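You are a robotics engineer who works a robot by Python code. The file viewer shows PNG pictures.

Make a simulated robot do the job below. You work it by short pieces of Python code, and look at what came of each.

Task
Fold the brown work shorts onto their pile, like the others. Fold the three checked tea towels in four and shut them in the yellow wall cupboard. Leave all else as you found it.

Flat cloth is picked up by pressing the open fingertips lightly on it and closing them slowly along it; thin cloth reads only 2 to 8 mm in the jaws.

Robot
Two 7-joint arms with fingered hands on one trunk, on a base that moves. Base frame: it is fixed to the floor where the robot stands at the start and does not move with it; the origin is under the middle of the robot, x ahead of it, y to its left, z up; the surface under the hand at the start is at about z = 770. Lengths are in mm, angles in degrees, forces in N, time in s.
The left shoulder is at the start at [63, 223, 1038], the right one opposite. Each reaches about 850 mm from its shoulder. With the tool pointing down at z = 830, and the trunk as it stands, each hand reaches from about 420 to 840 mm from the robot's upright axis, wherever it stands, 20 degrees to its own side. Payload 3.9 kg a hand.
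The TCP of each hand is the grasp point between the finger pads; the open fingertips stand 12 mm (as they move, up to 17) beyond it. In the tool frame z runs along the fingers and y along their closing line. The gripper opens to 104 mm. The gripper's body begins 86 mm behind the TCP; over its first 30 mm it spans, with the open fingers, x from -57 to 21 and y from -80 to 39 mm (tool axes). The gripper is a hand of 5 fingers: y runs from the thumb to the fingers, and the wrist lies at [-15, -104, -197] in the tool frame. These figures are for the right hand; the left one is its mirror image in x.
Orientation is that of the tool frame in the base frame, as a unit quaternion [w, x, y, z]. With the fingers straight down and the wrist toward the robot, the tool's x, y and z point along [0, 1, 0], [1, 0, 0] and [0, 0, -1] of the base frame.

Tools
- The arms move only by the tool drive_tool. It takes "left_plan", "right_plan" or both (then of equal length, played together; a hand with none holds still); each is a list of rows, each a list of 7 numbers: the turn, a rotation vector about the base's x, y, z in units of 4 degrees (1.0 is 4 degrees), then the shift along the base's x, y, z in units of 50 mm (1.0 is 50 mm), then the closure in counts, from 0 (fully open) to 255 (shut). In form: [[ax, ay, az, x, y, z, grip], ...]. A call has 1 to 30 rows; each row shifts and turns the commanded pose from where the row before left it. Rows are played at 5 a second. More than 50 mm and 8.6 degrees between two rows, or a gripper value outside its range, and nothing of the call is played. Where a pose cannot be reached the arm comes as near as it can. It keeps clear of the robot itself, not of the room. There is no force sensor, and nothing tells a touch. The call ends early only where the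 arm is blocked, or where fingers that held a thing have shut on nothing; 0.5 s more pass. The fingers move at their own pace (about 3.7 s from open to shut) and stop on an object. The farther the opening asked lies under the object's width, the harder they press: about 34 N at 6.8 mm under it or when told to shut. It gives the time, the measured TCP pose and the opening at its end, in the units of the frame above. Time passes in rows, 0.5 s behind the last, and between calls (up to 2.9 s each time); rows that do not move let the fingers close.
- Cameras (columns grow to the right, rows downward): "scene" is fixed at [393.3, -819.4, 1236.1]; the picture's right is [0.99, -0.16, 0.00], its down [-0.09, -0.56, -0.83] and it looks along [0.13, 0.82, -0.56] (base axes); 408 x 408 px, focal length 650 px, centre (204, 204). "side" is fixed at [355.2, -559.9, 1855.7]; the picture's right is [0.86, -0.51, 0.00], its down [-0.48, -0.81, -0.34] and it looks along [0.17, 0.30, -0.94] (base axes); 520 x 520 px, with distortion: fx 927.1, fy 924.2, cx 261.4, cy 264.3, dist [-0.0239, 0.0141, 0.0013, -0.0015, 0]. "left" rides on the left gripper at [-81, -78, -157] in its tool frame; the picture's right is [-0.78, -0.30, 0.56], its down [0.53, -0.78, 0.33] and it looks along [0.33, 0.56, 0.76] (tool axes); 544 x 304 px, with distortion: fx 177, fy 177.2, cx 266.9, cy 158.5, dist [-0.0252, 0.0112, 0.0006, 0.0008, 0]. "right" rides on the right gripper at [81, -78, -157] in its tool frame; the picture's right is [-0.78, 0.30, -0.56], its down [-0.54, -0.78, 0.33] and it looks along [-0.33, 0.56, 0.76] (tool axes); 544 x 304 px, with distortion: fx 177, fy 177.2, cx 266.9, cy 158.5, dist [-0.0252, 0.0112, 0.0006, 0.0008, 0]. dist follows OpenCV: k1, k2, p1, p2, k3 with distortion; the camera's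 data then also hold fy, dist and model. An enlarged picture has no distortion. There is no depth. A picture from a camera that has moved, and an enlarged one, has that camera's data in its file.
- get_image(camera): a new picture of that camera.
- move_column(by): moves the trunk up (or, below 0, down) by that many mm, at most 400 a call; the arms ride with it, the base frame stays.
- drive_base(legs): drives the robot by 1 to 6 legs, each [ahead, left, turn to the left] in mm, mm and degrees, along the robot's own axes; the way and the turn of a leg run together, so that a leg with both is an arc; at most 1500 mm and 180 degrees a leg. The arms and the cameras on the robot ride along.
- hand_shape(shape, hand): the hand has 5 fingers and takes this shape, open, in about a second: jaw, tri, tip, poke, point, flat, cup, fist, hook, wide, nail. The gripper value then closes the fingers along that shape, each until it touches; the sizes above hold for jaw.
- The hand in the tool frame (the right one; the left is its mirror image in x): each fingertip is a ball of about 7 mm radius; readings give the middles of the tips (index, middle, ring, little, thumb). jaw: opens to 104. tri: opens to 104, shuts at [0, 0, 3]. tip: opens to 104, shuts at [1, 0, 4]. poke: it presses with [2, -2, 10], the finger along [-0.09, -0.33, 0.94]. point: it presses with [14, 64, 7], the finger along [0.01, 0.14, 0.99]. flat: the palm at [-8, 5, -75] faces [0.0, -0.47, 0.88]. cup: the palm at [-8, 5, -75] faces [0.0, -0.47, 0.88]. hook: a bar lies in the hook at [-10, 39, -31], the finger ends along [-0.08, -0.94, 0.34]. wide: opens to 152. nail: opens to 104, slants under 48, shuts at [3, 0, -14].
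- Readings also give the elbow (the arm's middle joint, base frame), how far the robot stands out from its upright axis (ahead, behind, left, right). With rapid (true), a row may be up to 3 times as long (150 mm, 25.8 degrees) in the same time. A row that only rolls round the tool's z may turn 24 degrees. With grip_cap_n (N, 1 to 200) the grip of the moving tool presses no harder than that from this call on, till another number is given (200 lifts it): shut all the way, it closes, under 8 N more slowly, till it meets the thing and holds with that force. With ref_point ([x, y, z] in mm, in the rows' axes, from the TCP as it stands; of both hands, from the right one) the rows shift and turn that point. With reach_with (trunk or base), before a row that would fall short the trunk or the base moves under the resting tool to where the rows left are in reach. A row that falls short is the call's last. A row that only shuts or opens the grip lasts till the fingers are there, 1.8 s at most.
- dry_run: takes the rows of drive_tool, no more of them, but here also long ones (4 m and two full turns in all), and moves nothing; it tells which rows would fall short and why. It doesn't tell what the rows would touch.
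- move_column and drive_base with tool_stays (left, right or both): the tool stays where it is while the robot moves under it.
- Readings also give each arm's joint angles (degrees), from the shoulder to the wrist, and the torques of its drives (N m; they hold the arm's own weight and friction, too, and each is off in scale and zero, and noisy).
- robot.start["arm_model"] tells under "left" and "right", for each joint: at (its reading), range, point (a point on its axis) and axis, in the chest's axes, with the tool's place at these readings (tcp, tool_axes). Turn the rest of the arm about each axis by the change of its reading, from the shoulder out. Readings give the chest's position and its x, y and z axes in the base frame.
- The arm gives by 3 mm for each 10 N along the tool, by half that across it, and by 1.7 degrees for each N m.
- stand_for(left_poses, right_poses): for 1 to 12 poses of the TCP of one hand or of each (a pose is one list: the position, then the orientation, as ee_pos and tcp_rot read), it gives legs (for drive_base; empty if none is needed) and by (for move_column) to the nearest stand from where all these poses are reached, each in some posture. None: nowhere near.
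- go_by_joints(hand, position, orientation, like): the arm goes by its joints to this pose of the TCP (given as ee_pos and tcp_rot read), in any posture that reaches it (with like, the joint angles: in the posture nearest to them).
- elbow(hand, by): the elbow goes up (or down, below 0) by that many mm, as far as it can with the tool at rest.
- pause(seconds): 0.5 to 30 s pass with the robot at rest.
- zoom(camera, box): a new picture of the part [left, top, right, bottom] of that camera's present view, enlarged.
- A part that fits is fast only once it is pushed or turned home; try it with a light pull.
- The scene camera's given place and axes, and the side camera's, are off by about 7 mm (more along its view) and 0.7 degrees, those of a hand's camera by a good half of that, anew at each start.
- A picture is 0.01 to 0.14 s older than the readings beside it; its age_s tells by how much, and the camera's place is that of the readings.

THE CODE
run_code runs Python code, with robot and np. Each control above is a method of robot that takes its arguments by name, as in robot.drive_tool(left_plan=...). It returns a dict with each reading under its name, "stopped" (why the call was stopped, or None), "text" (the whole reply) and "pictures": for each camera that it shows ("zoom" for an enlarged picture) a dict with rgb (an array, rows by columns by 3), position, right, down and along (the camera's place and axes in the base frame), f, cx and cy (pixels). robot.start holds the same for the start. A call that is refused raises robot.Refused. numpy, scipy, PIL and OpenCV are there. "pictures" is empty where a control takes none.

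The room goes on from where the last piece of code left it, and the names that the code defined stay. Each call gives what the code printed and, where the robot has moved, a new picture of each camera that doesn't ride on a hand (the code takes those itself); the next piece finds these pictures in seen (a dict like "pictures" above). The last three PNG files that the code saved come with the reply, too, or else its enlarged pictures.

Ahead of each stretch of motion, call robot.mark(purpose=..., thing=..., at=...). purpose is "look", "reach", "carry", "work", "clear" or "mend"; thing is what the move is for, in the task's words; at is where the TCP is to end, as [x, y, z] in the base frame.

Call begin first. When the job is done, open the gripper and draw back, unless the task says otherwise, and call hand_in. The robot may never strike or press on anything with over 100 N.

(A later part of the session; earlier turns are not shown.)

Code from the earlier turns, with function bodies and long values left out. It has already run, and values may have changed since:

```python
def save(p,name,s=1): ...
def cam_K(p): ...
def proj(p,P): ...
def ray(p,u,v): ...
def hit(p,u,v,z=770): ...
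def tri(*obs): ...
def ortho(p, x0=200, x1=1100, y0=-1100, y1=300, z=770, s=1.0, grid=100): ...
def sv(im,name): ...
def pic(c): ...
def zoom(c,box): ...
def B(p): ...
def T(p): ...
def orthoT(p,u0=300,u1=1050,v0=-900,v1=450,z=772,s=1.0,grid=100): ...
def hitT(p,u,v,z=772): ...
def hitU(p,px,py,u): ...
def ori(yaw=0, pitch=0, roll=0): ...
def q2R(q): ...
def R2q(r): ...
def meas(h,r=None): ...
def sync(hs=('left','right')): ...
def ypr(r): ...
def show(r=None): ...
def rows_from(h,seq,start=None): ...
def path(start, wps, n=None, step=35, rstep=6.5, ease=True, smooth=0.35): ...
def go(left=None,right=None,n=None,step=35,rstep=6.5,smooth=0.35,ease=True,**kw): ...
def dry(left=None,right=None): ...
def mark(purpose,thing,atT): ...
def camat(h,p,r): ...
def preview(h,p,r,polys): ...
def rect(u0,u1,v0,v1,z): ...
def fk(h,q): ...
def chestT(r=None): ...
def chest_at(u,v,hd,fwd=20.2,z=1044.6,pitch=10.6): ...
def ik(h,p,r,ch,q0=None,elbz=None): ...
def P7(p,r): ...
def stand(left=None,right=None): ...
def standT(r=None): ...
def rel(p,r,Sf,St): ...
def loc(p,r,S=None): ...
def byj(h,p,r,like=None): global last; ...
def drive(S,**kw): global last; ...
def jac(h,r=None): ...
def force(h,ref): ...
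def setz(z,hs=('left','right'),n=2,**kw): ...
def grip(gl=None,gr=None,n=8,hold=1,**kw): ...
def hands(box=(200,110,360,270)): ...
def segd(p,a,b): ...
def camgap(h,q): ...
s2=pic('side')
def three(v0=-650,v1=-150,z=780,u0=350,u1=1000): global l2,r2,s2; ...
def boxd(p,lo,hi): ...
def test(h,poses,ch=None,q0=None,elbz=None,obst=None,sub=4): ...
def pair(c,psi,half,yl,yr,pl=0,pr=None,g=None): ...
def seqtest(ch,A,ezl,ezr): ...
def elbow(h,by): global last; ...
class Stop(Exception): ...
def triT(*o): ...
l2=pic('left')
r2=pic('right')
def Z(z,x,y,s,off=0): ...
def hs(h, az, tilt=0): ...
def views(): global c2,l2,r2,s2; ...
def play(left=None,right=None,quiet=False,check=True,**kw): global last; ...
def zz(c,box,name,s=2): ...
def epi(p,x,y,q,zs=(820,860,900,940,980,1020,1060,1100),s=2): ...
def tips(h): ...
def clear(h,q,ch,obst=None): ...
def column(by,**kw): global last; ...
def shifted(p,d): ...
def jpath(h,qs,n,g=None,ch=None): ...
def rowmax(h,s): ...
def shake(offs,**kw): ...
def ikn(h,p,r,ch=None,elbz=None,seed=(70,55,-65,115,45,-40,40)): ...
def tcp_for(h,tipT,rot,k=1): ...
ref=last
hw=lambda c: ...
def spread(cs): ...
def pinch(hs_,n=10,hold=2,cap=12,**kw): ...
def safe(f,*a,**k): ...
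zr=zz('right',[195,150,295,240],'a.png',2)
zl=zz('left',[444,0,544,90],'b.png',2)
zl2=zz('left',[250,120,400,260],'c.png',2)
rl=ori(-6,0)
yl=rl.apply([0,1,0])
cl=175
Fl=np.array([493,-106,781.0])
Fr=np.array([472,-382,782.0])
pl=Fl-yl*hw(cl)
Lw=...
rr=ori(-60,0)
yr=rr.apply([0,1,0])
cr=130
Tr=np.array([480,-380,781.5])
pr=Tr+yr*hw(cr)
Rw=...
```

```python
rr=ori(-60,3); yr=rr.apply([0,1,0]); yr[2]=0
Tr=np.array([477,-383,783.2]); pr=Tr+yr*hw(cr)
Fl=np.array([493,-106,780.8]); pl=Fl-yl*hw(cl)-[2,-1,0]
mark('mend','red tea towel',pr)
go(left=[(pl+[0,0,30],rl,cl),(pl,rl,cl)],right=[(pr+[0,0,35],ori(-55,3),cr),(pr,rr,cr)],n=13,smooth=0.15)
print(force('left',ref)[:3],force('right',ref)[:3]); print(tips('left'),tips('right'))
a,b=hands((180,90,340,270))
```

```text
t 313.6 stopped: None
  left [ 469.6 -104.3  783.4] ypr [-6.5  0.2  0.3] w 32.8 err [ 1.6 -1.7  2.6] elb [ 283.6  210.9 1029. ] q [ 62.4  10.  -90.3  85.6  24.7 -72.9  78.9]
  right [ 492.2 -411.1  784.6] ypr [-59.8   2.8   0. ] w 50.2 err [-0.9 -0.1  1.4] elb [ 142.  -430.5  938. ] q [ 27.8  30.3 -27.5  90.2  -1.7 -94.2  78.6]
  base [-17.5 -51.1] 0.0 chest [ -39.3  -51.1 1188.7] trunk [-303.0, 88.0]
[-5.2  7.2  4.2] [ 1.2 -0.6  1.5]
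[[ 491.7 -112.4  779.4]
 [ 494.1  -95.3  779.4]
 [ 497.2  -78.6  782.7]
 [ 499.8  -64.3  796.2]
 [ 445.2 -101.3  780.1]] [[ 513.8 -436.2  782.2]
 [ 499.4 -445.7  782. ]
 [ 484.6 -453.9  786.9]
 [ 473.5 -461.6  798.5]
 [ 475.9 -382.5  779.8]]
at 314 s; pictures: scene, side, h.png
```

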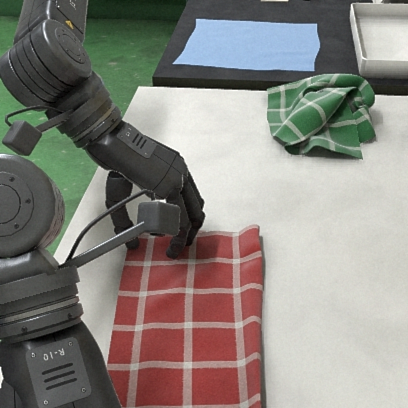

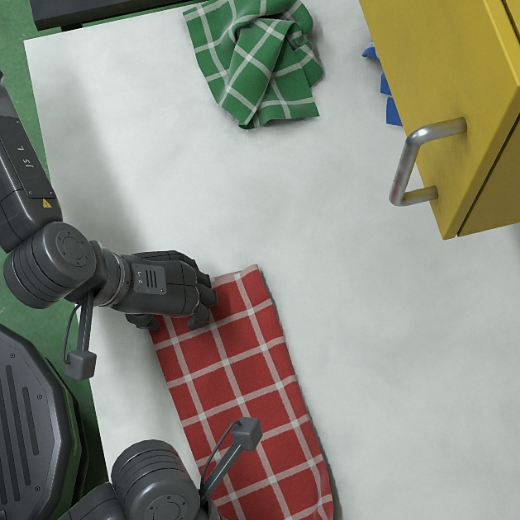

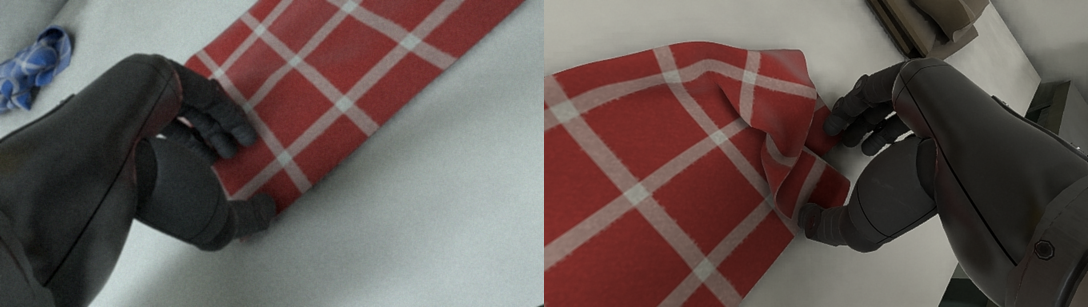

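```python
N=12
Ls=[];Rs=[]
for i in range(1,N+4):
    c1=min(255,cl+8*i); c2=min(255,cr+12*i)
    dz=0 if i<=N else (i-N)*0.8
    Ls.append((pl+yl*(hw(cl)-max(hw(c1),8.5))+[0,0,dz],rl,c1)); Rs.append((pr-yr*(hw(cr)-max(hw(c2),8.5))+[0,0,dz],rr,c2))
safe(play,left=Ls,right=Rs,grip_cap_n=20)
a,b=Ls[-1][0],Rs[-1][0]
safe(go,left=[(a+[8,0,45],None,255)],right=[(b+[8,-5,45],None,255)],n=5)
a,b=hands((130,60,380,290))
c=zz('scene',[60,150,320,408],'c.png',2)
```

```text
t 318.0 stopped: None
  left [ 484.6 -106.2  785.3] ypr [-6.5  0.1  0.3] w 0.0 err [ 2.  -2.1  2.1] elb [ 286.5  204.5 1031. ] q [ 63.    9.  -89.4  82.3  25.8 -71.4  76.9]
  right [ 480.4 -390.9  786.3] ypr [-59.9   3.1  -0.2] w 0.0 err [-0.8 -0.5  0.7] elb [ 137.8 -423.4  931. ] q [ 26.5  29.1 -28.4  93.7  -3.6 -97.5  79.9]
  base [-17.5 -51.1] 0.0 chest [ -39.   -51.2 1188.7] trunk [-303.0, 88.0]
t 319.4 stopped: None
  left [ 492.3 -105.6  830.5] ypr [-6.6  0.1  0.3] w 0.0 err [ 1.8 -1.5  2.3] elb [ 296.5  209.5 1054. ] q [ 67.3   9.8 -87.2  85.6  30.2 -75.2  75.1]
  right [ 488.4 -395.   830.2] ypr [-59.8   2.9  -0.1] w 0.0 err [-0.9  0.4 -0.4] elb [ 153.6 -431.3  945. ] q [  30.5   30.5  -27.7   96.6   -0.8 -102.6   77.1]
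  base [-17.5 -51.1] 0.0 chest [ -38.7  -51.4 1189. ] trunk [-303.0, 88.0]
at 320 s; pictures: scene, side, h.png, c.png
```

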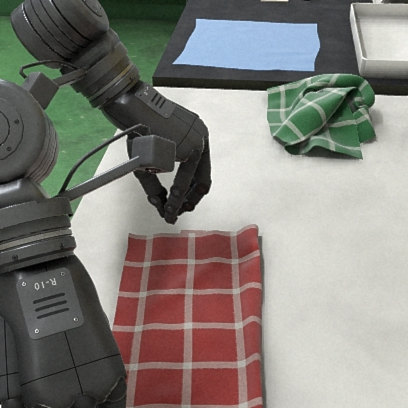

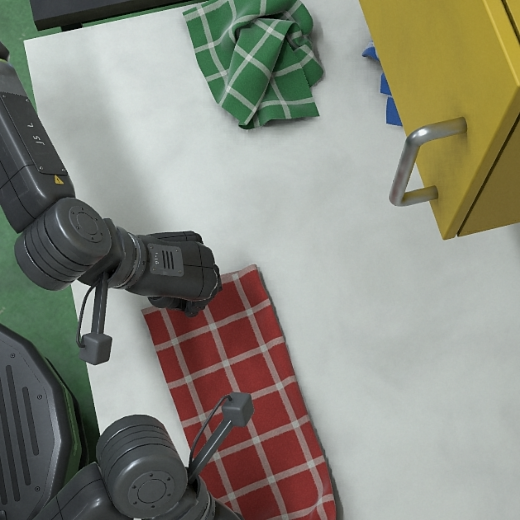

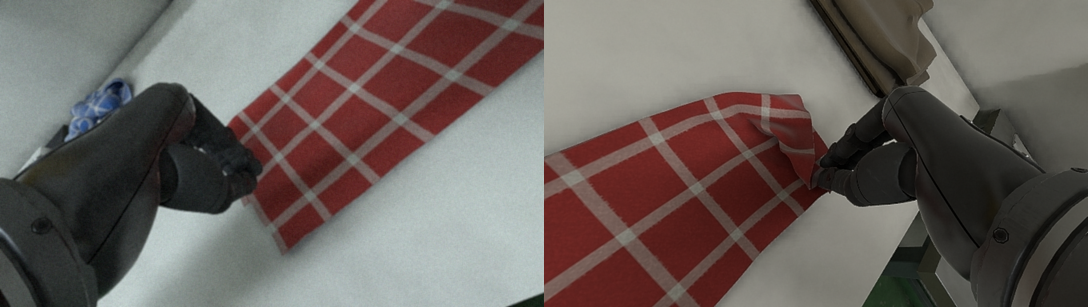

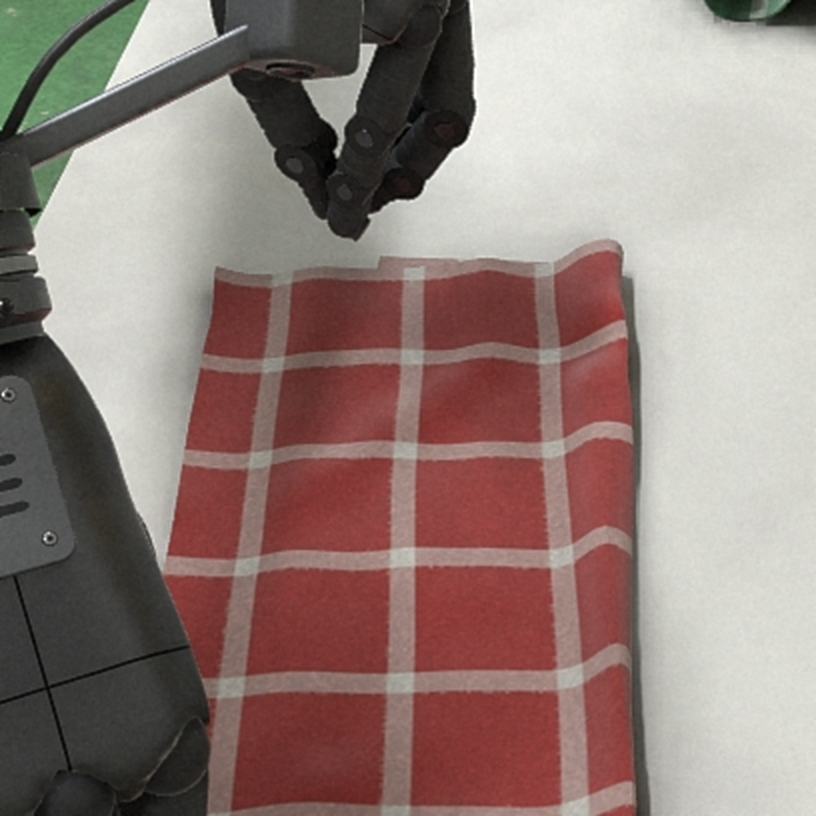

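```python
zr=zz('right',[215,130,315,230],'a.png',2)
zl=zz('left',[424,0,544,100],'b.png',2)
zl2=zz('left',[240,130,360,250],'c.png',2)
print(proj(pic('left'),B(meas('right')[0])))
```

```text
[[-1000. -1000.]]
at 323 s; pictures: a.png, b.png, c.png
```

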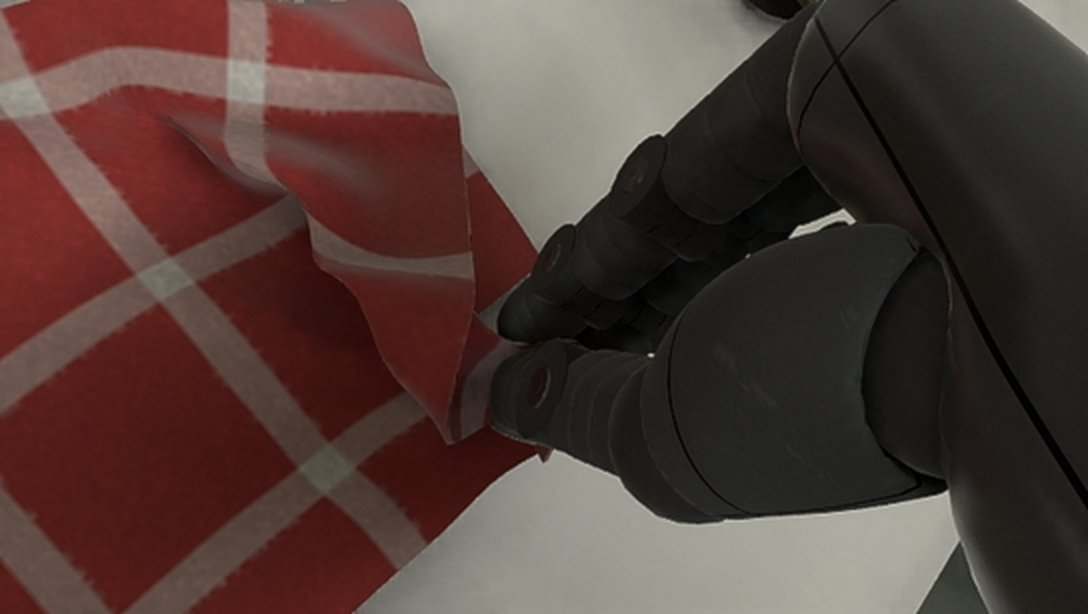

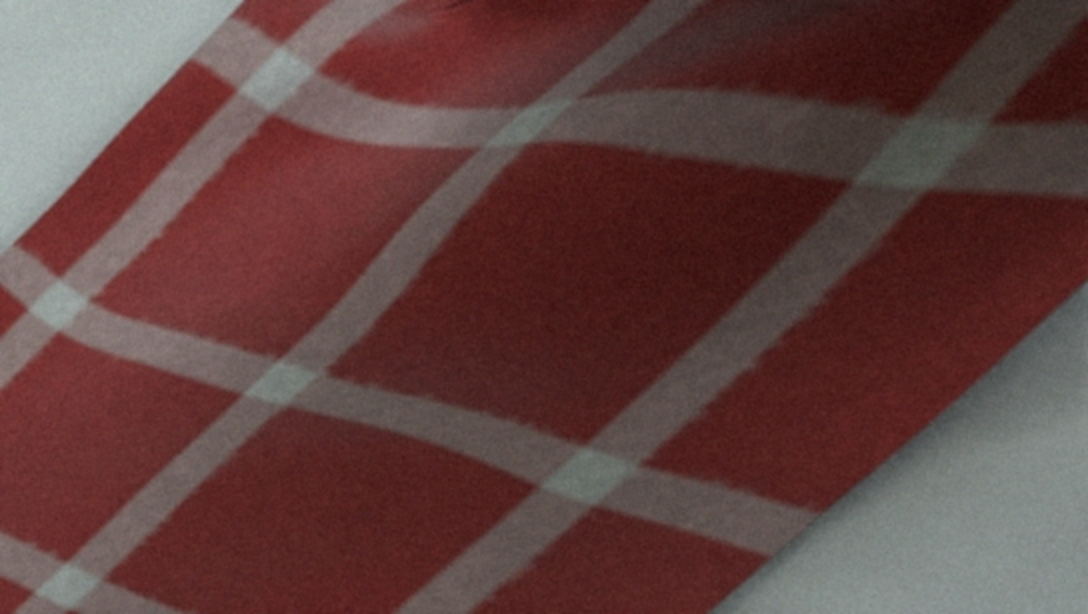

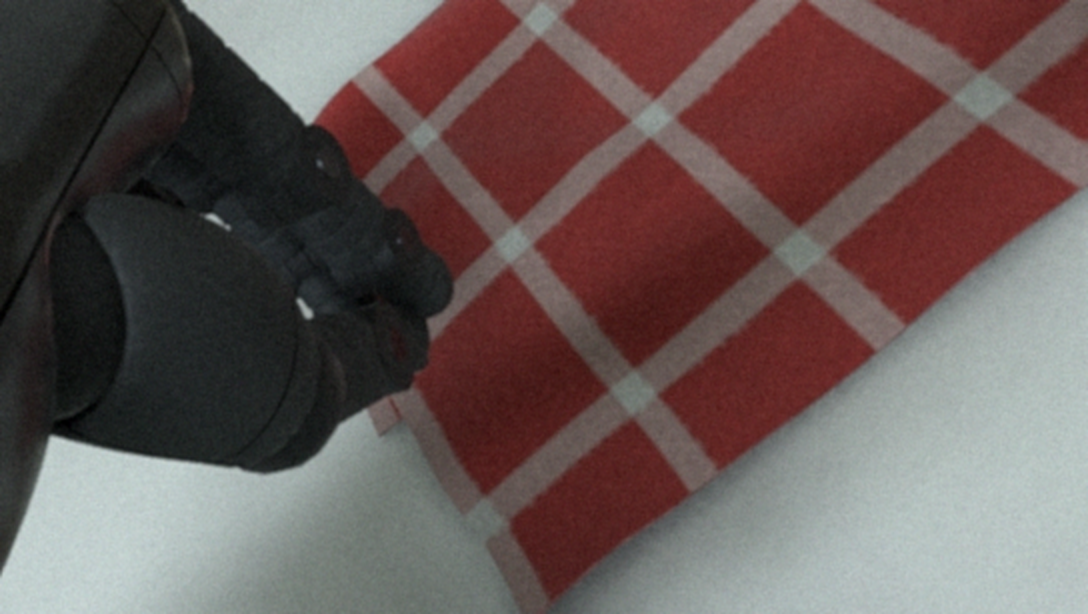

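```python
rl=ori(-6,2); cl=170
Fl=np.array([494,-105,778.5]); pl=Fl-yl*hw(cl)
mark('mend','red tea towel',pl)
go(left=[(pl+[0,0,25],rl,185),(pl+[0,0,10],rl,cl),(pl,rl,cl)],n=8,smooth=0.1,grip_cap_n=25)
print(force('left',ref)[:3]); print(tips('left'))
Ls=[]
for i in range(1,14):
    c1=min(255,cl+9*i); dz=0 if i<=10 else (i-10)*1.0
    Ls.append((pl+yl*(hw(cl)-max(hw(c1),8.5))+[0,0,dz],rl,c1))
safe(play,left=Ls)
safe(go,left=[(Ls[-1][0]+[8,0,48],None,255)],n=5)
a,b=hands((130,60,380,290))
c=zz('scene',[60,150,320,408],'c.png',2)
```

```text
t 324.6 stopped: None
  left [ 472.1 -104.5  783.1] ypr [-6.5  2.2 -0.1] w 34.5 err [ 2.1 -2.   4.6] elb [ 280.9  213.3 1025. ] q [ 61.5  10.5 -90.1  86.3  21.7 -72.5  79.9]
  right [ 488.2 -394.9  830.1] ypr [-59.8   2.9  -0.1] w 0.0 err [-1.1  0.4 -0.5] elb [ 153.6 -431.3  945. ] q [  30.5   30.5  -27.7   96.5   -0.8 -102.6   77.2]
  base [-17.5 -51.1] 0.0 chest [ -39.1  -51.4 1189.1] trunk [-303.0, 88.0]
[-6.5  8.2  8.2]
[[ 495.9 -113.6  780.2]
 [ 496.8  -96.2  780.4]
 [ 499.9  -79.1  783.6]
 [ 502.6  -64.6  795.9]
 [ 447.7 -101.2  778.7]]
t 327.7 stopped: None
  left [ 487.6 -105.5  783.2] ypr [-6.5  2.1 -0.2] w 1.8 err [ 2.  -1.4  1.7] elb [ 284.7  207.1 1031. ] q [ 62.7   9.5 -90.3  82.7  23.3 -70.2  78.8]
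  right [ 488.6 -395.2  830. ] ypr [-59.8   2.9  -0.1] w 0.0 err [-0.7  0.1 -0.6] elb [ 153.6 -431.3  946. ] q [  30.5   30.4  -27.7   96.4   -0.8 -102.5   77.2]
  base [-17.5 -51.1] 0.0 chest [ -38.7  -51.5 1189.6] trunk [-303.0, 88.0]
STOPPED stopped in row 5 (left hand): the held thing left the tool; the commanded pose is now the measured one stopped in row 5 (left hand): the held thing left the tool; the commanded pose is now the measured one
t 329.7 stopped: stopped in row 5 (left hand): the held thing left the tool; the commanded pose is now the measured one
  left [ 495.4 -105.7  831.9] ypr [-6.5  2.1 -0.2] w 0.0 err [ 1.9 -1.5  2.4] elb [ 294.8  212.1 1051. ] q [ 66.3  10.2 -86.8  86.4  27.4 -74.7  75.9]
  right [ 488.4 -395.1  829.9] ypr [-59.8   2.9  -0.1] w 0.0 err [-0.8  0.2 -0.7] elb [ 153.6 -431.3  946. ] q [  30.5   30.5  -27.7   96.5   -0.8 -102.5   77.2]
  base [-17.5 -51.1] 0.0 chest [ -38.7  -51.5 1189.6] trunk [-304.0, 87.0]
at 330 s; pictures: scene, side, h.png, c.png
```

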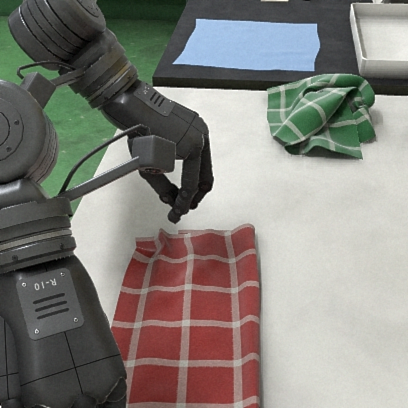

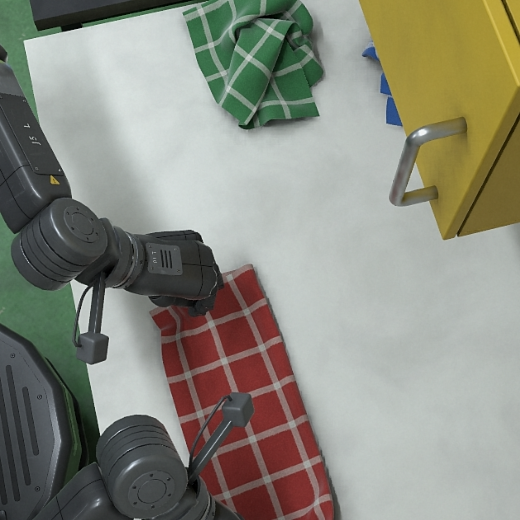

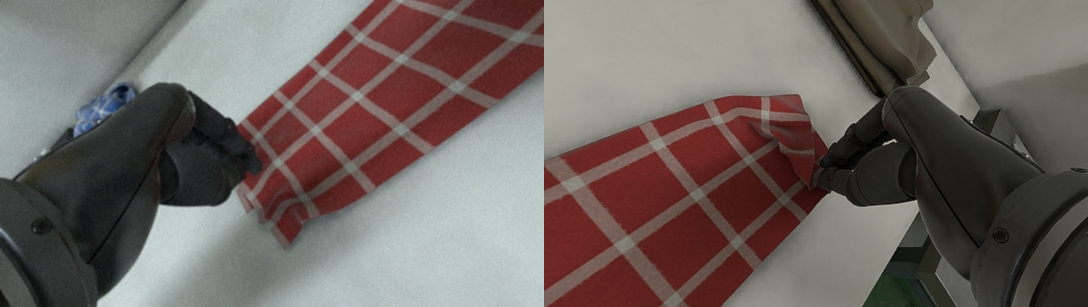

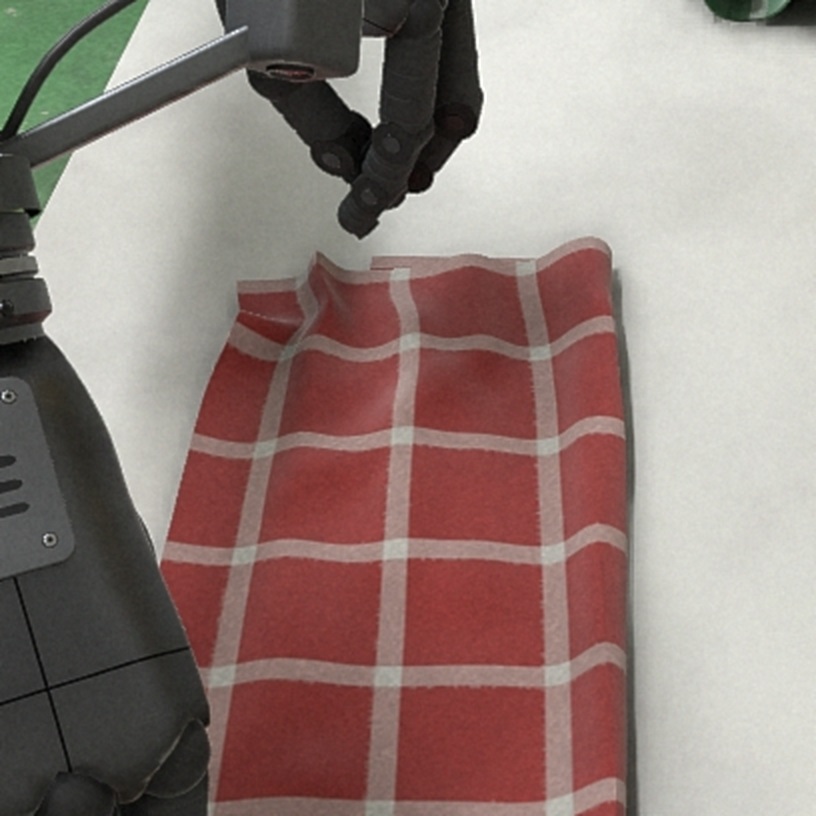

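```python
rl=ori(-88,1); cl=85; pl=np.array([463,-131,779.0])
test('left',[(pl+[0,0,30],rl),(pl,rl),((520,-125,880),ori(-80,0)),((570,-125,980),ori(-70,10)),((615,-125,1025),ori(-65,15)),((480,-125,870),ori(-65,15)),((400,-125,795),ori(-65,15))])
mark('mend','red tea towel',pl)
go(left=[(pl+[0,0,35],rl,cl),(pl,rl,cl)],n=17,smooth=0.2,grip_cap_n=14)
print(force('left',ref)[:3]); print(tips('left'))
a,b=hands((130,60,380,290))
c=zz('scene',[60,150,320,408],'c.png',2)
```

```text
l [ 463. -131.  809.] e 0.0 q [ 66.  11. -82.  68.  90. -52. -41.] elb [ 295.  217. 1050.] cam 105 cup/table [206  82]
   l [ 463. -131.  779.] e 0.0 q [ 63.  10. -83.  64.  90. -50. -45.] elb [ 289.  209. 1036.] cam 105 cup/table [209  52]
   l [ 520. -125.  880.] e 0.0 q [ 74.   9. -80.  61.  91. -56. -35.] elb [ 313.  204. 1093.] cam 105 cup/table [144  77]
   l [ 570. -125.  980.] e 0.0 q [ 80.  11. -73.  61.  93. -54. -28.] elb [ 320.  218. 1127.] cam 106 cup/table [ 71 177]
   l [ 615. -125. 1025.] e 0.0 q [ 83.   8. -70.  51.  95. -52. -31.] elb [ 325.  199. 1146.] cam 107 cup/table [ 39 259]
   l [ 480. -125.  870.] e 0.0 q [ 65.  23. -80.  88.  67. -36.  -3.] elb [ 278.  281. 1050.] cam 107 cup/table [ 69 136]
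   l [ 400. -125.  795.] e 0.0 q [ 51.  25. -80.  97.  45. -34.   9.] elb [232. 296. 991.] cam 107 cup/table [229  61]
t 333.6 stopped: None
  left [ 463.1 -132.1  782.5] ypr [-87.9   0.9   0.2] w 70.0 err [ 0.1 -1.1  3.5] elb [ 296.   211.4 1055. ] q [ 67.2  10.2 -89.3  64.5  95.6 -46.  -44.6]
  right [ 487.8 -395.3  830.2] ypr [-59.8   2.9  -0.1] w 0.0 err [-1.5  0.  -0.4] elb [ 153.4 -430.4  947. ] q [  30.4   30.4  -27.7   96.3   -0.8 -102.3   77.2]
  base [-17.5 -51.1] 0.0 chest [ -39.9  -51.4 1190.5] trunk [-304.0, 87.0]
[-4.4  5.4  5.5]
[[ 458.3 -174.1  779. ]
 [ 476.2 -172.8  779.5]
 [ 492.8 -173.6  782.4]
 [ 508.  -174.8  796.2]
 [ 461.4  -88.3  778.8]]
at 334 s; pictures: scene, side, h.png, c.png
```

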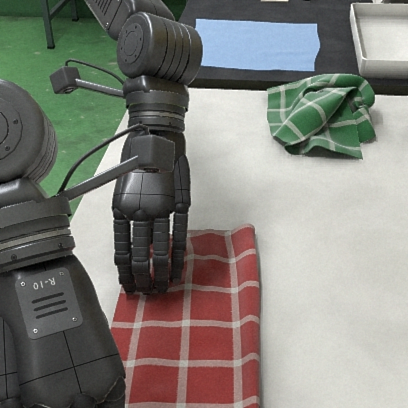

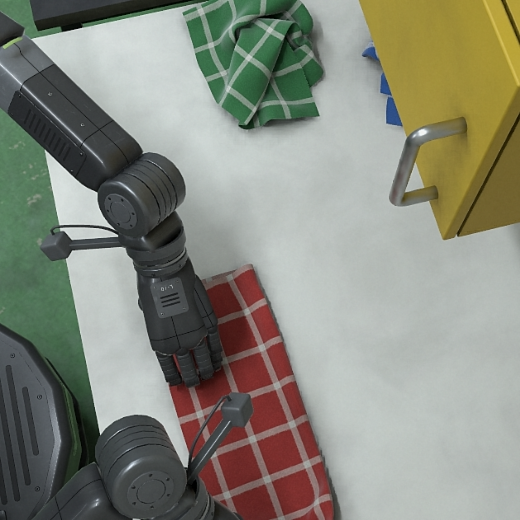

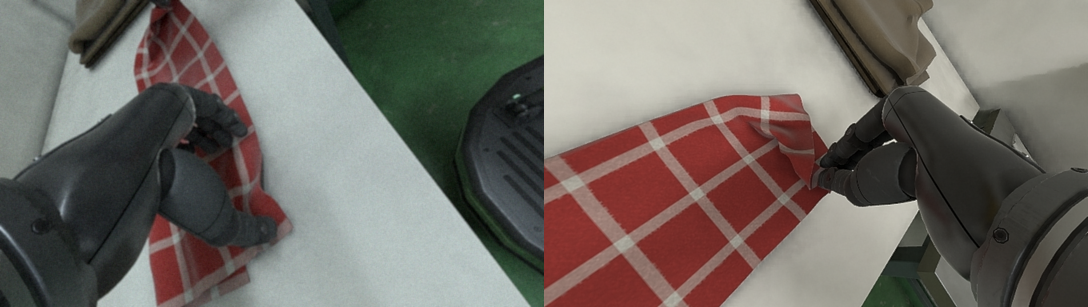

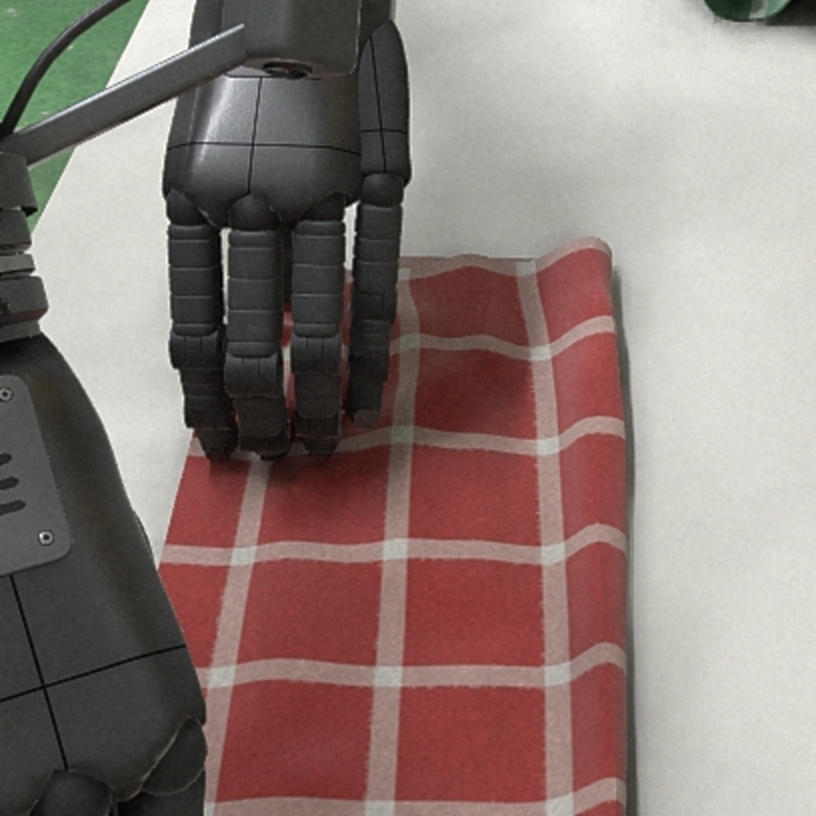

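```python
Ls=[]
for i in range(1,18):
    f=min(1,i/14); dz=0 if i<=13 else (i-13)*1.0
    Ls.append((pl+[0,-16*f,dz],rl,cl+(255-cl)*f))
safe(play,left=Ls)
safe(go,left=[(Ls[-1][0]+[15,0,50],None,255)],n=5)
a,b=hands((130,60,380,290))
c=zz('scene',[60,150,320,408],'c.png',2)
```

```text
t 337.6 stopped: None
  left [ 463.6 -146.8  782.9] ypr [-87.9   1.1   0.1] w 13.0 err [ 0.6  0.2 -0.1] elb [ 299.6  198.9 1058. ] q [ 68.2   8.  -90.7  62.9  96.8 -45.1 -44.1]
  right [ 488.4 -395.3  830.1] ypr [-59.8   2.9  -0.1] w 0.0 err [-0.9  0.1 -0.5] elb [ 153.6 -431.3  946. ] q [  30.5   30.5  -27.7   96.5   -0.8 -102.5   77.2]
  base [-17.5 -51.1] 0.0 chest [ -38.5  -51.5 1189.5] trunk [-304.0, 87.0]
t 339.2 stopped: None
  left [ 478.3 -147.   833.3] ypr [-87.9   1.1   0.1] w 11.2 err [ 0.3 -0.   0.3] elb [ 308.9  202.6 1082. ] q [ 72.5   8.5 -88.   64.5  97.7 -49.8 -41.8]
  right [ 488.5 -395.2  829.9] ypr [-59.8   2.9  -0.1] w 0.0 err [-0.8  0.1 -0.7] elb [ 153.6 -431.3  946. ] q [  30.4   30.5  -27.7   96.5   -0.8 -102.5   77.2]
  base [-17.5 -51.1] 0.0 chest [ -38.4  -51.6 1189.5] trunk [-304.0, 87.0]
at 339 s; pictures: scene, side, h.png, c.png
```

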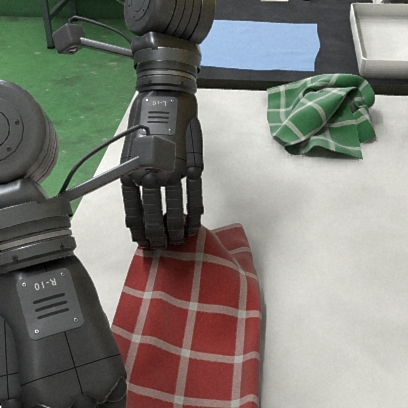

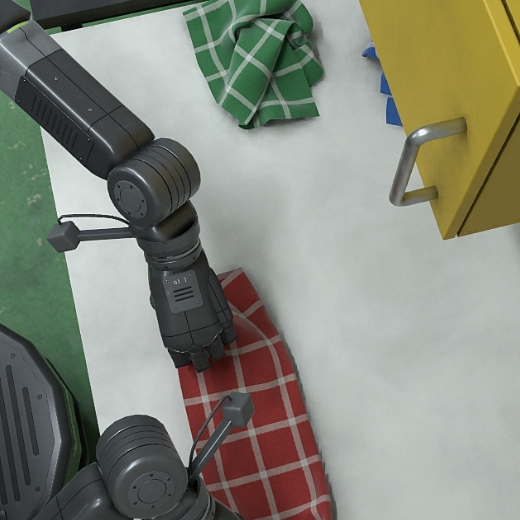

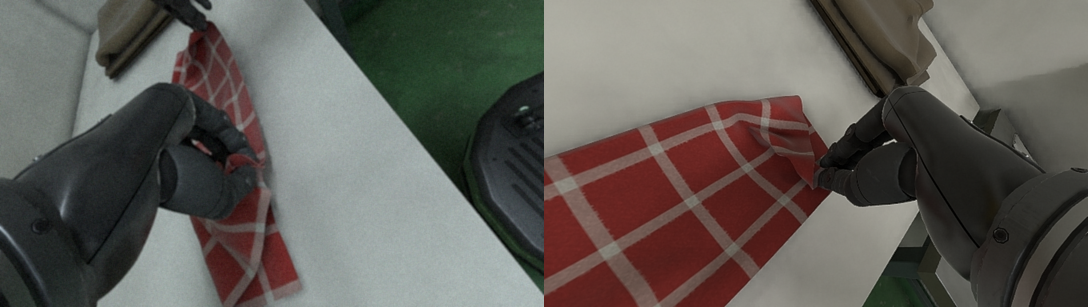

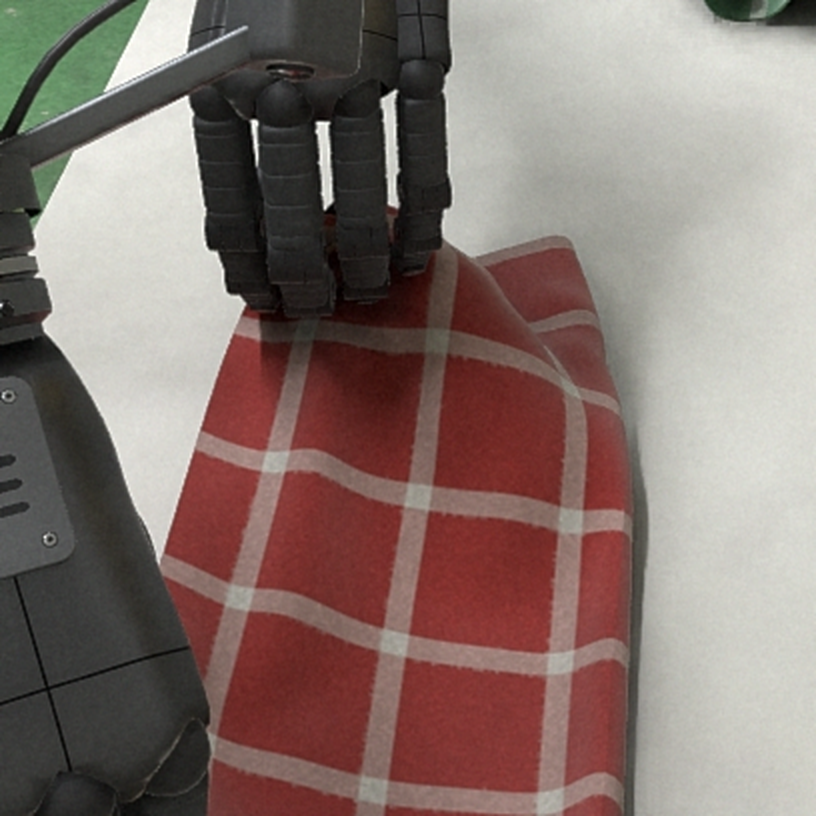

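```python
Lw=[((525,-145,900),ori(-80,3),255),((585,-145,985),ori(-68,12),255),((622,-145,1028),ori(-60,18),255)]
Rw=[((530,-398,900),ori(-55,5),255),((590,-402,985),ori(-50,12),255),((625,-404,1028),ori(-45,18),255)]
test('left',Lw); test('right',Rw)
mark('mend','red tea towel',(625,-404,1028))
safe(go,left=Lw,right=Rw,n=12)
views()
c=zz('scene',[100,60,400,408],'c.png',2)
```

```text
l [ 525. -145.  900.] e 0.0 q [ 79.   8. -85.  60.  99. -52. -36.] elb [ 320.  197. 1116.] cam 106 cup/table [127 123]
   l [ 585. -145.  985.] e 0.0 q [ 84.   8. -80.  56. 100. -48. -29.] elb [ 325.  201. 1146.] cam 107 cup/table [ 52 193]
   l [ 622. -145. 1028.] e 0.0 q [ 86.   8. -79.  54.  98. -42. -23.] elb [ 327.  199. 1161.] cam 107 cup/table [ 28 263]
   r [ 530. -398.  900.] e 0.0 q [  41.   30.  -28.   94.    2. -104.   69.] elb [ 195. -431.  976.] cam 107 cup/table [164  70]
   r [ 590. -402.  985.] e 0.0 q [  54.   29.  -31.   86.    0. -101.   61.] elb [ 242. -420. 1022.] cam 107 cup/table [121 105]
   r [ 625. -404. 1028.] e 0.0 q [ 59.  28. -34.  82.  -1. -95.  57.] elb [ 258. -417. 1045.] cam 107 cup/table [107 146]
t 342.9 stopped: None
  left [ 621.9 -144.5 1028.1] ypr [-60.1  17.9   0.3] w 10.8 err [-0.1  0.5  0.1] elb [ 325.4  203.2 1164. ] q [ 86.4   8.7 -79.7  54.8  98.2 -42.  -22.5]
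  right [ 624.3 -404.2 1026.9] ypr [-44.8  17.9  -0. ] w 0.0 err [-0.7 -0.2 -1.1] elb [ 256.1 -418.4 1045. ] q [ 58.8  28.2 -33.3  83.   -1.  -95.2  56.9]
  base [-17.5 -51.1] 0.0 chest [ -37.5  -51.3 1190.5] trunk [-304.0, 87.0]
at 344 s; pictures: scene, side, a.png, b.png, c.png
```

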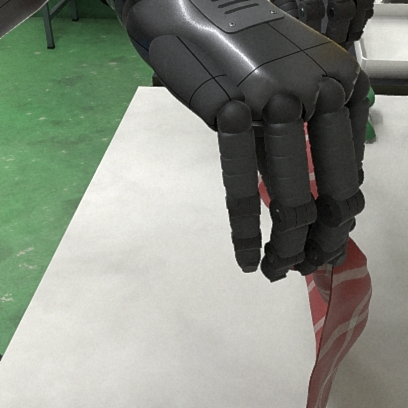

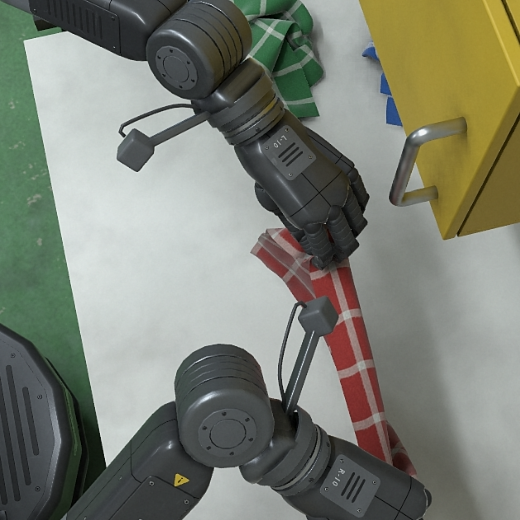

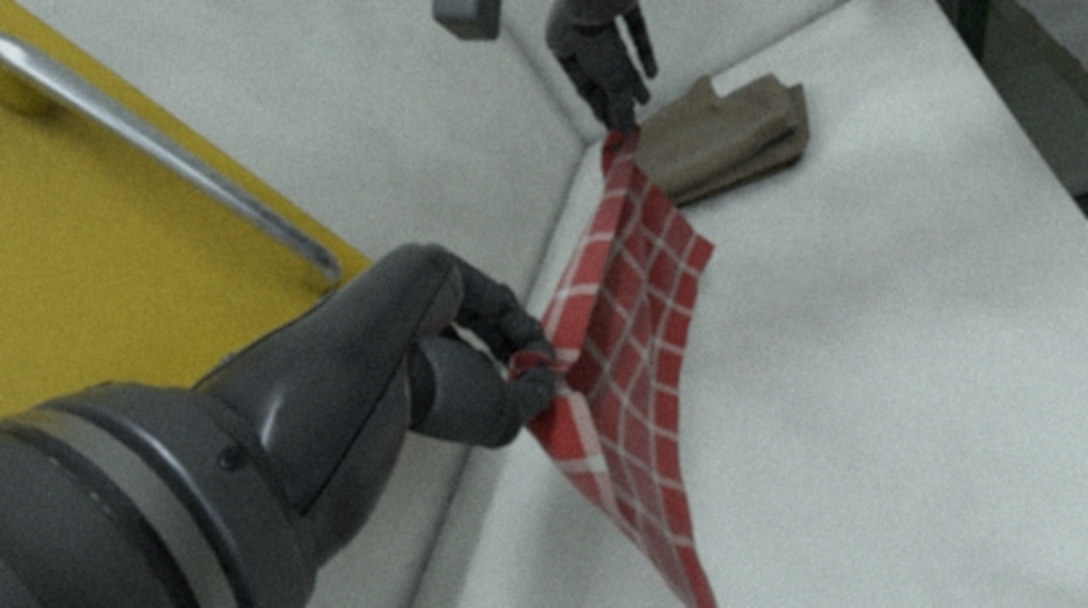

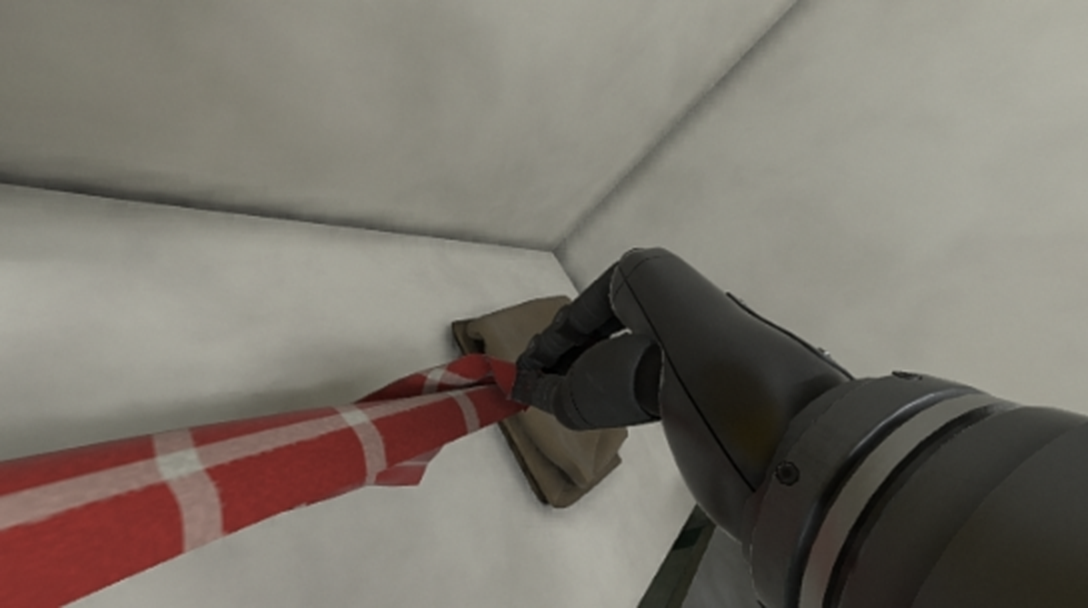

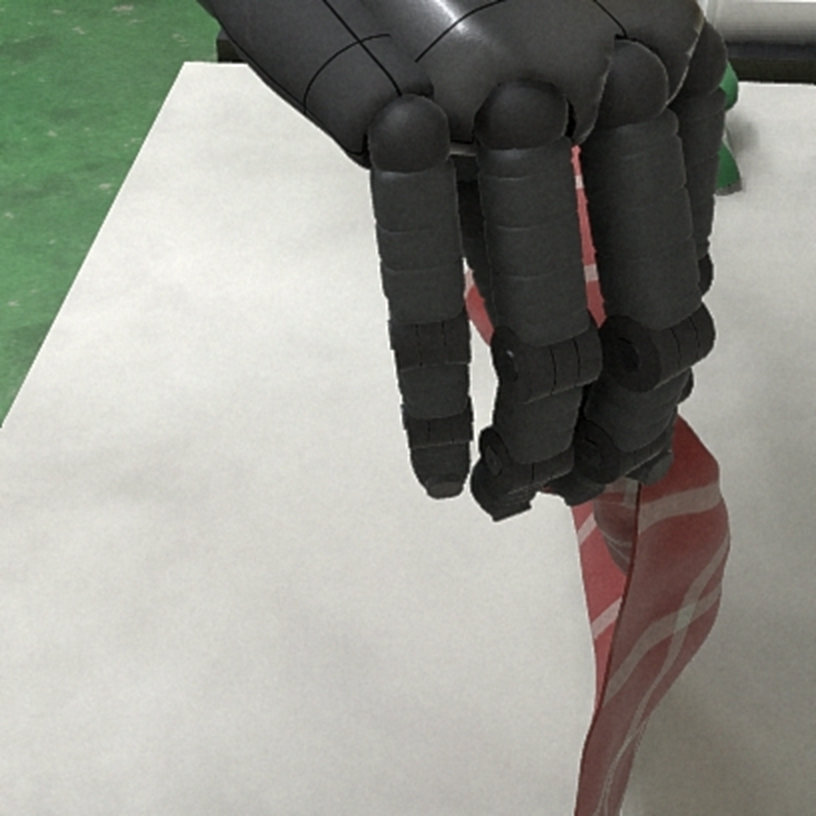

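```python
zs=zz('side',[230,200,350,320],'a.png',2)
zl=zz('left',[270,60,420,304],'b.png',2)
print([np.round(hitT(s2,251,252,z)) for z in (773,790,810)])
print([np.round(hitT(l2,714/2,245/2,z)) for z in (773,790,810)],[np.round(hitT(l2,680/2,400/2,z)) for z in (773,790,810)])
print([np.round(hitT(r2,420/2,485/2,z)) for z in (773,790,810)])
print(triT((l2,714/2,245/2),(r2,420/2,485/2)))
```

```text
[array([587., -36., 773.]), array([586., -42., 790.]), array([584., -50., 810.])]
[array([ 626., -486.,  773.]), array([ 620., -468.,  790.]), array([ 613., -446.,  810.])] [array([ 655., -249.,  773.]), array([ 648., -242.,  790.]), array([ 639., -233.,  810.])]
[array([ 618., -461.,  773.]), array([ 617., -452.,  790.]), array([ 616., -441.,  810.])]
(array([ 613.6, -440.5,  813.9]), [2.3, 2.3])
at 346 s; pictures: a.png, b.png
```

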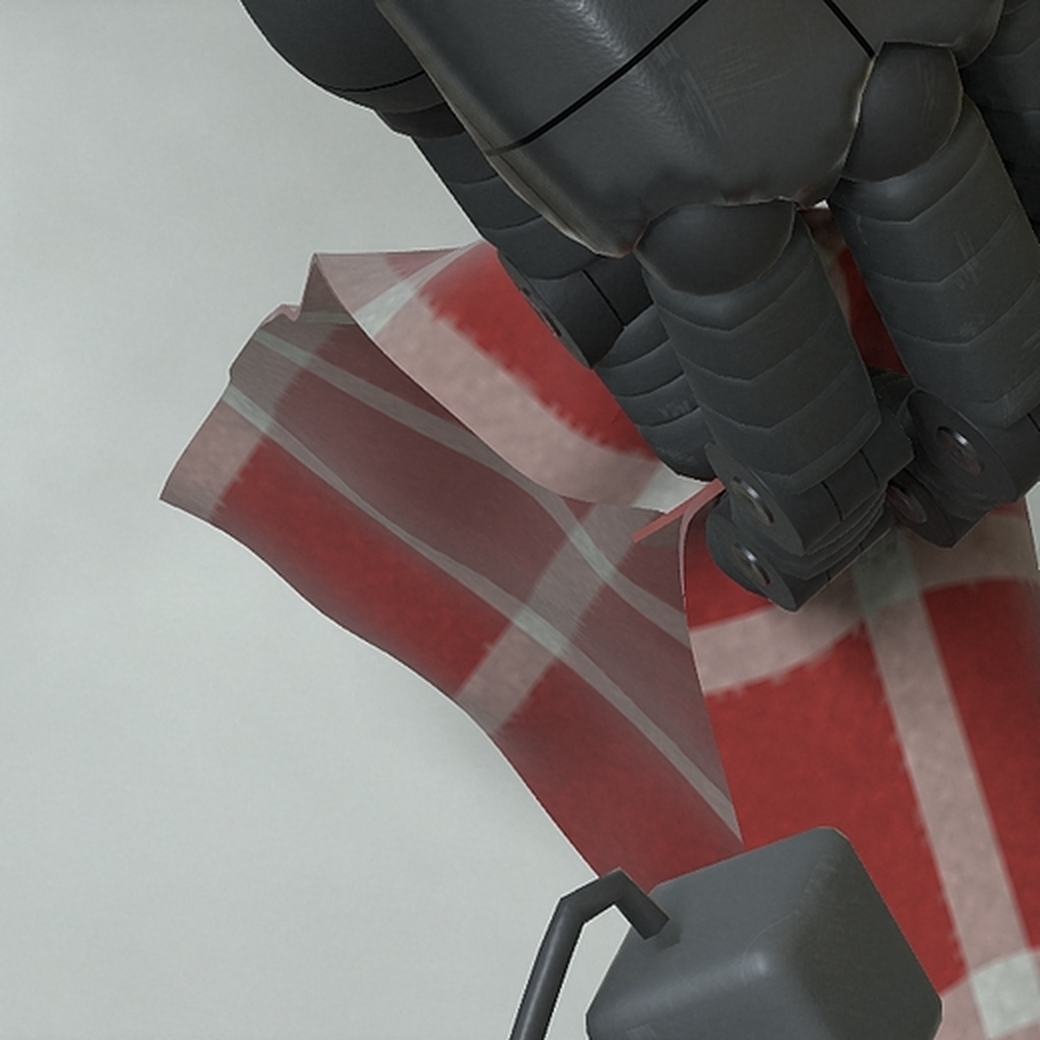

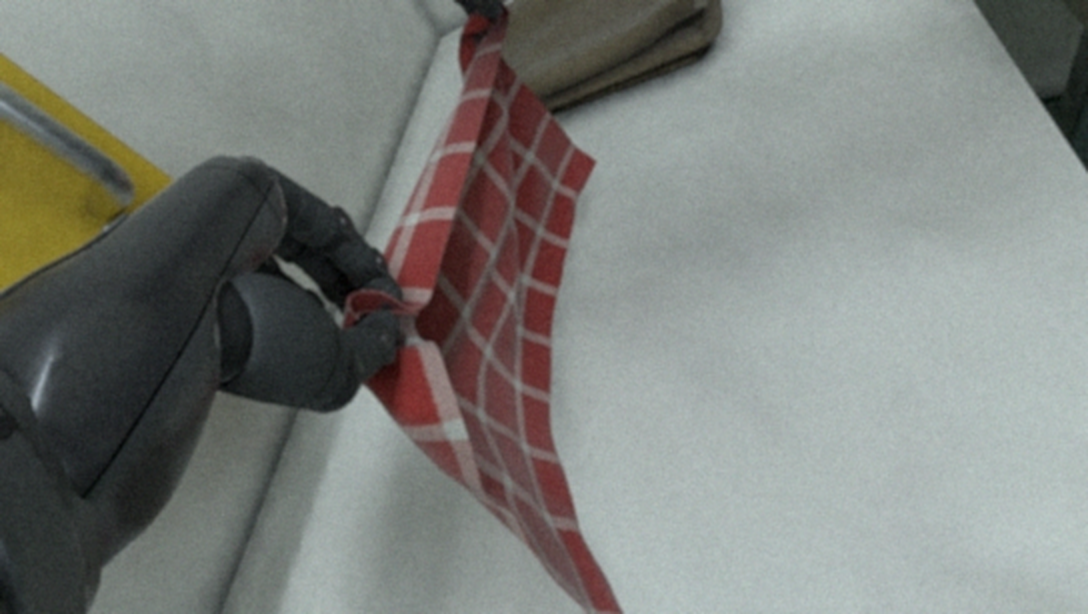

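```python
Lw=[((620,-145,1003),ori(-60,18),255),((572,-145,972),ori(-64,15),255),((490,-143,885),ori(-72,10),255),((412,-140,796),ori(-78,8),255)]
Rw=[((622,-404,1003),ori(-45,18),255),((574,-404,972),ori(-46,18),255),((492,-404,885),ori(-50,16),255),((412,-404,796),ori(-52,14),255)]
test('left',Lw); test('right',Rw)
safe(go,left=Lw,right=Rw,n=14)
views()
s=zoom('side',[100,220,400,520])
sv(np.hstack([orthoT(p,360,680,-500,0,775,s=1,grid=50) for p in (s,l2,r2)]),'c.png')
```

```text
l [ 620. -145. 1003.] e 0.0 q [ 84.   8. -80.  54.  98. -40. -23.] elb [ 326.  202. 1149.] cam 107 cup/table [ 30 266]
   l [ 572. -145.  972.] e 0.0 q [ 83.  13. -84.  66.  94. -39. -18.] elb [ 321.  228. 1140.] cam 107 cup/table [ 41 238]
   l [ 490. -143.  885.] e 0.0 q [ 77.  17. -91.  79.  88. -36. -15.] elb [ 310.  250. 1106.] cam 107 cup/table [ 97 154]
   l [ 412. -140.  796.] e 0.0 q [ 69.  19. -97.  86.  77. -30. -12.] elb [ 292.  261. 1064.] cam 107 cup/table [201  66]
   r [ 622. -404. 1003.] e 0.0 q [ 56.  29. -34.  83.  -2. -93.  59.] elb [ 249. -419. 1032.] cam 107 cup/table [108 151]
   r [ 574. -404.  972.] e 0.0 q [ 47.  33. -33.  95.  -3. -97.  63.] elb [ 214. -440. 1004.] cam 107 cup/table [117 120]
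   r [ 492. -404.  885.] e 0.0 q [ 30.  37. -32. 107.  -6. -99.  74.] elb [ 142. -462.  962.] cam 107 cup/table [159  77]
   r [ 412. -404.  796.] e 0.0 q [ 13.  40. -33. 113. -11. -95.  86.] elb [  66. -477.  942.] cam 107 cup/table [243  57]
t 349.0 stopped: None
  left [ 411.6 -139.4  796. ] ypr [-77.8   8.1   0. ] w 10.5 err [-0.4  0.6  0. ] elb [ 290.5  262.9 1067. ] q [ 69.5  19.3 -98.1  86.9  77.4 -29.3 -11.3]
  right [ 410.4 -403.9  795.2] ypr [-51.8  13.7  -0.1] w 0.0 err [-1.6  0.1 -0.8] elb [  66.3 -478.4  941. ] q [ 12.9  40.7 -32.8 113.1 -10.8 -95.7  85.5]
  base [-17.5 -51.1] 0.0 chest [ -39.3  -51.3 1189. ] trunk [-304.0, 87.0]
at 349 s; pictures: scene, side, a.png, b.png, c.png
```

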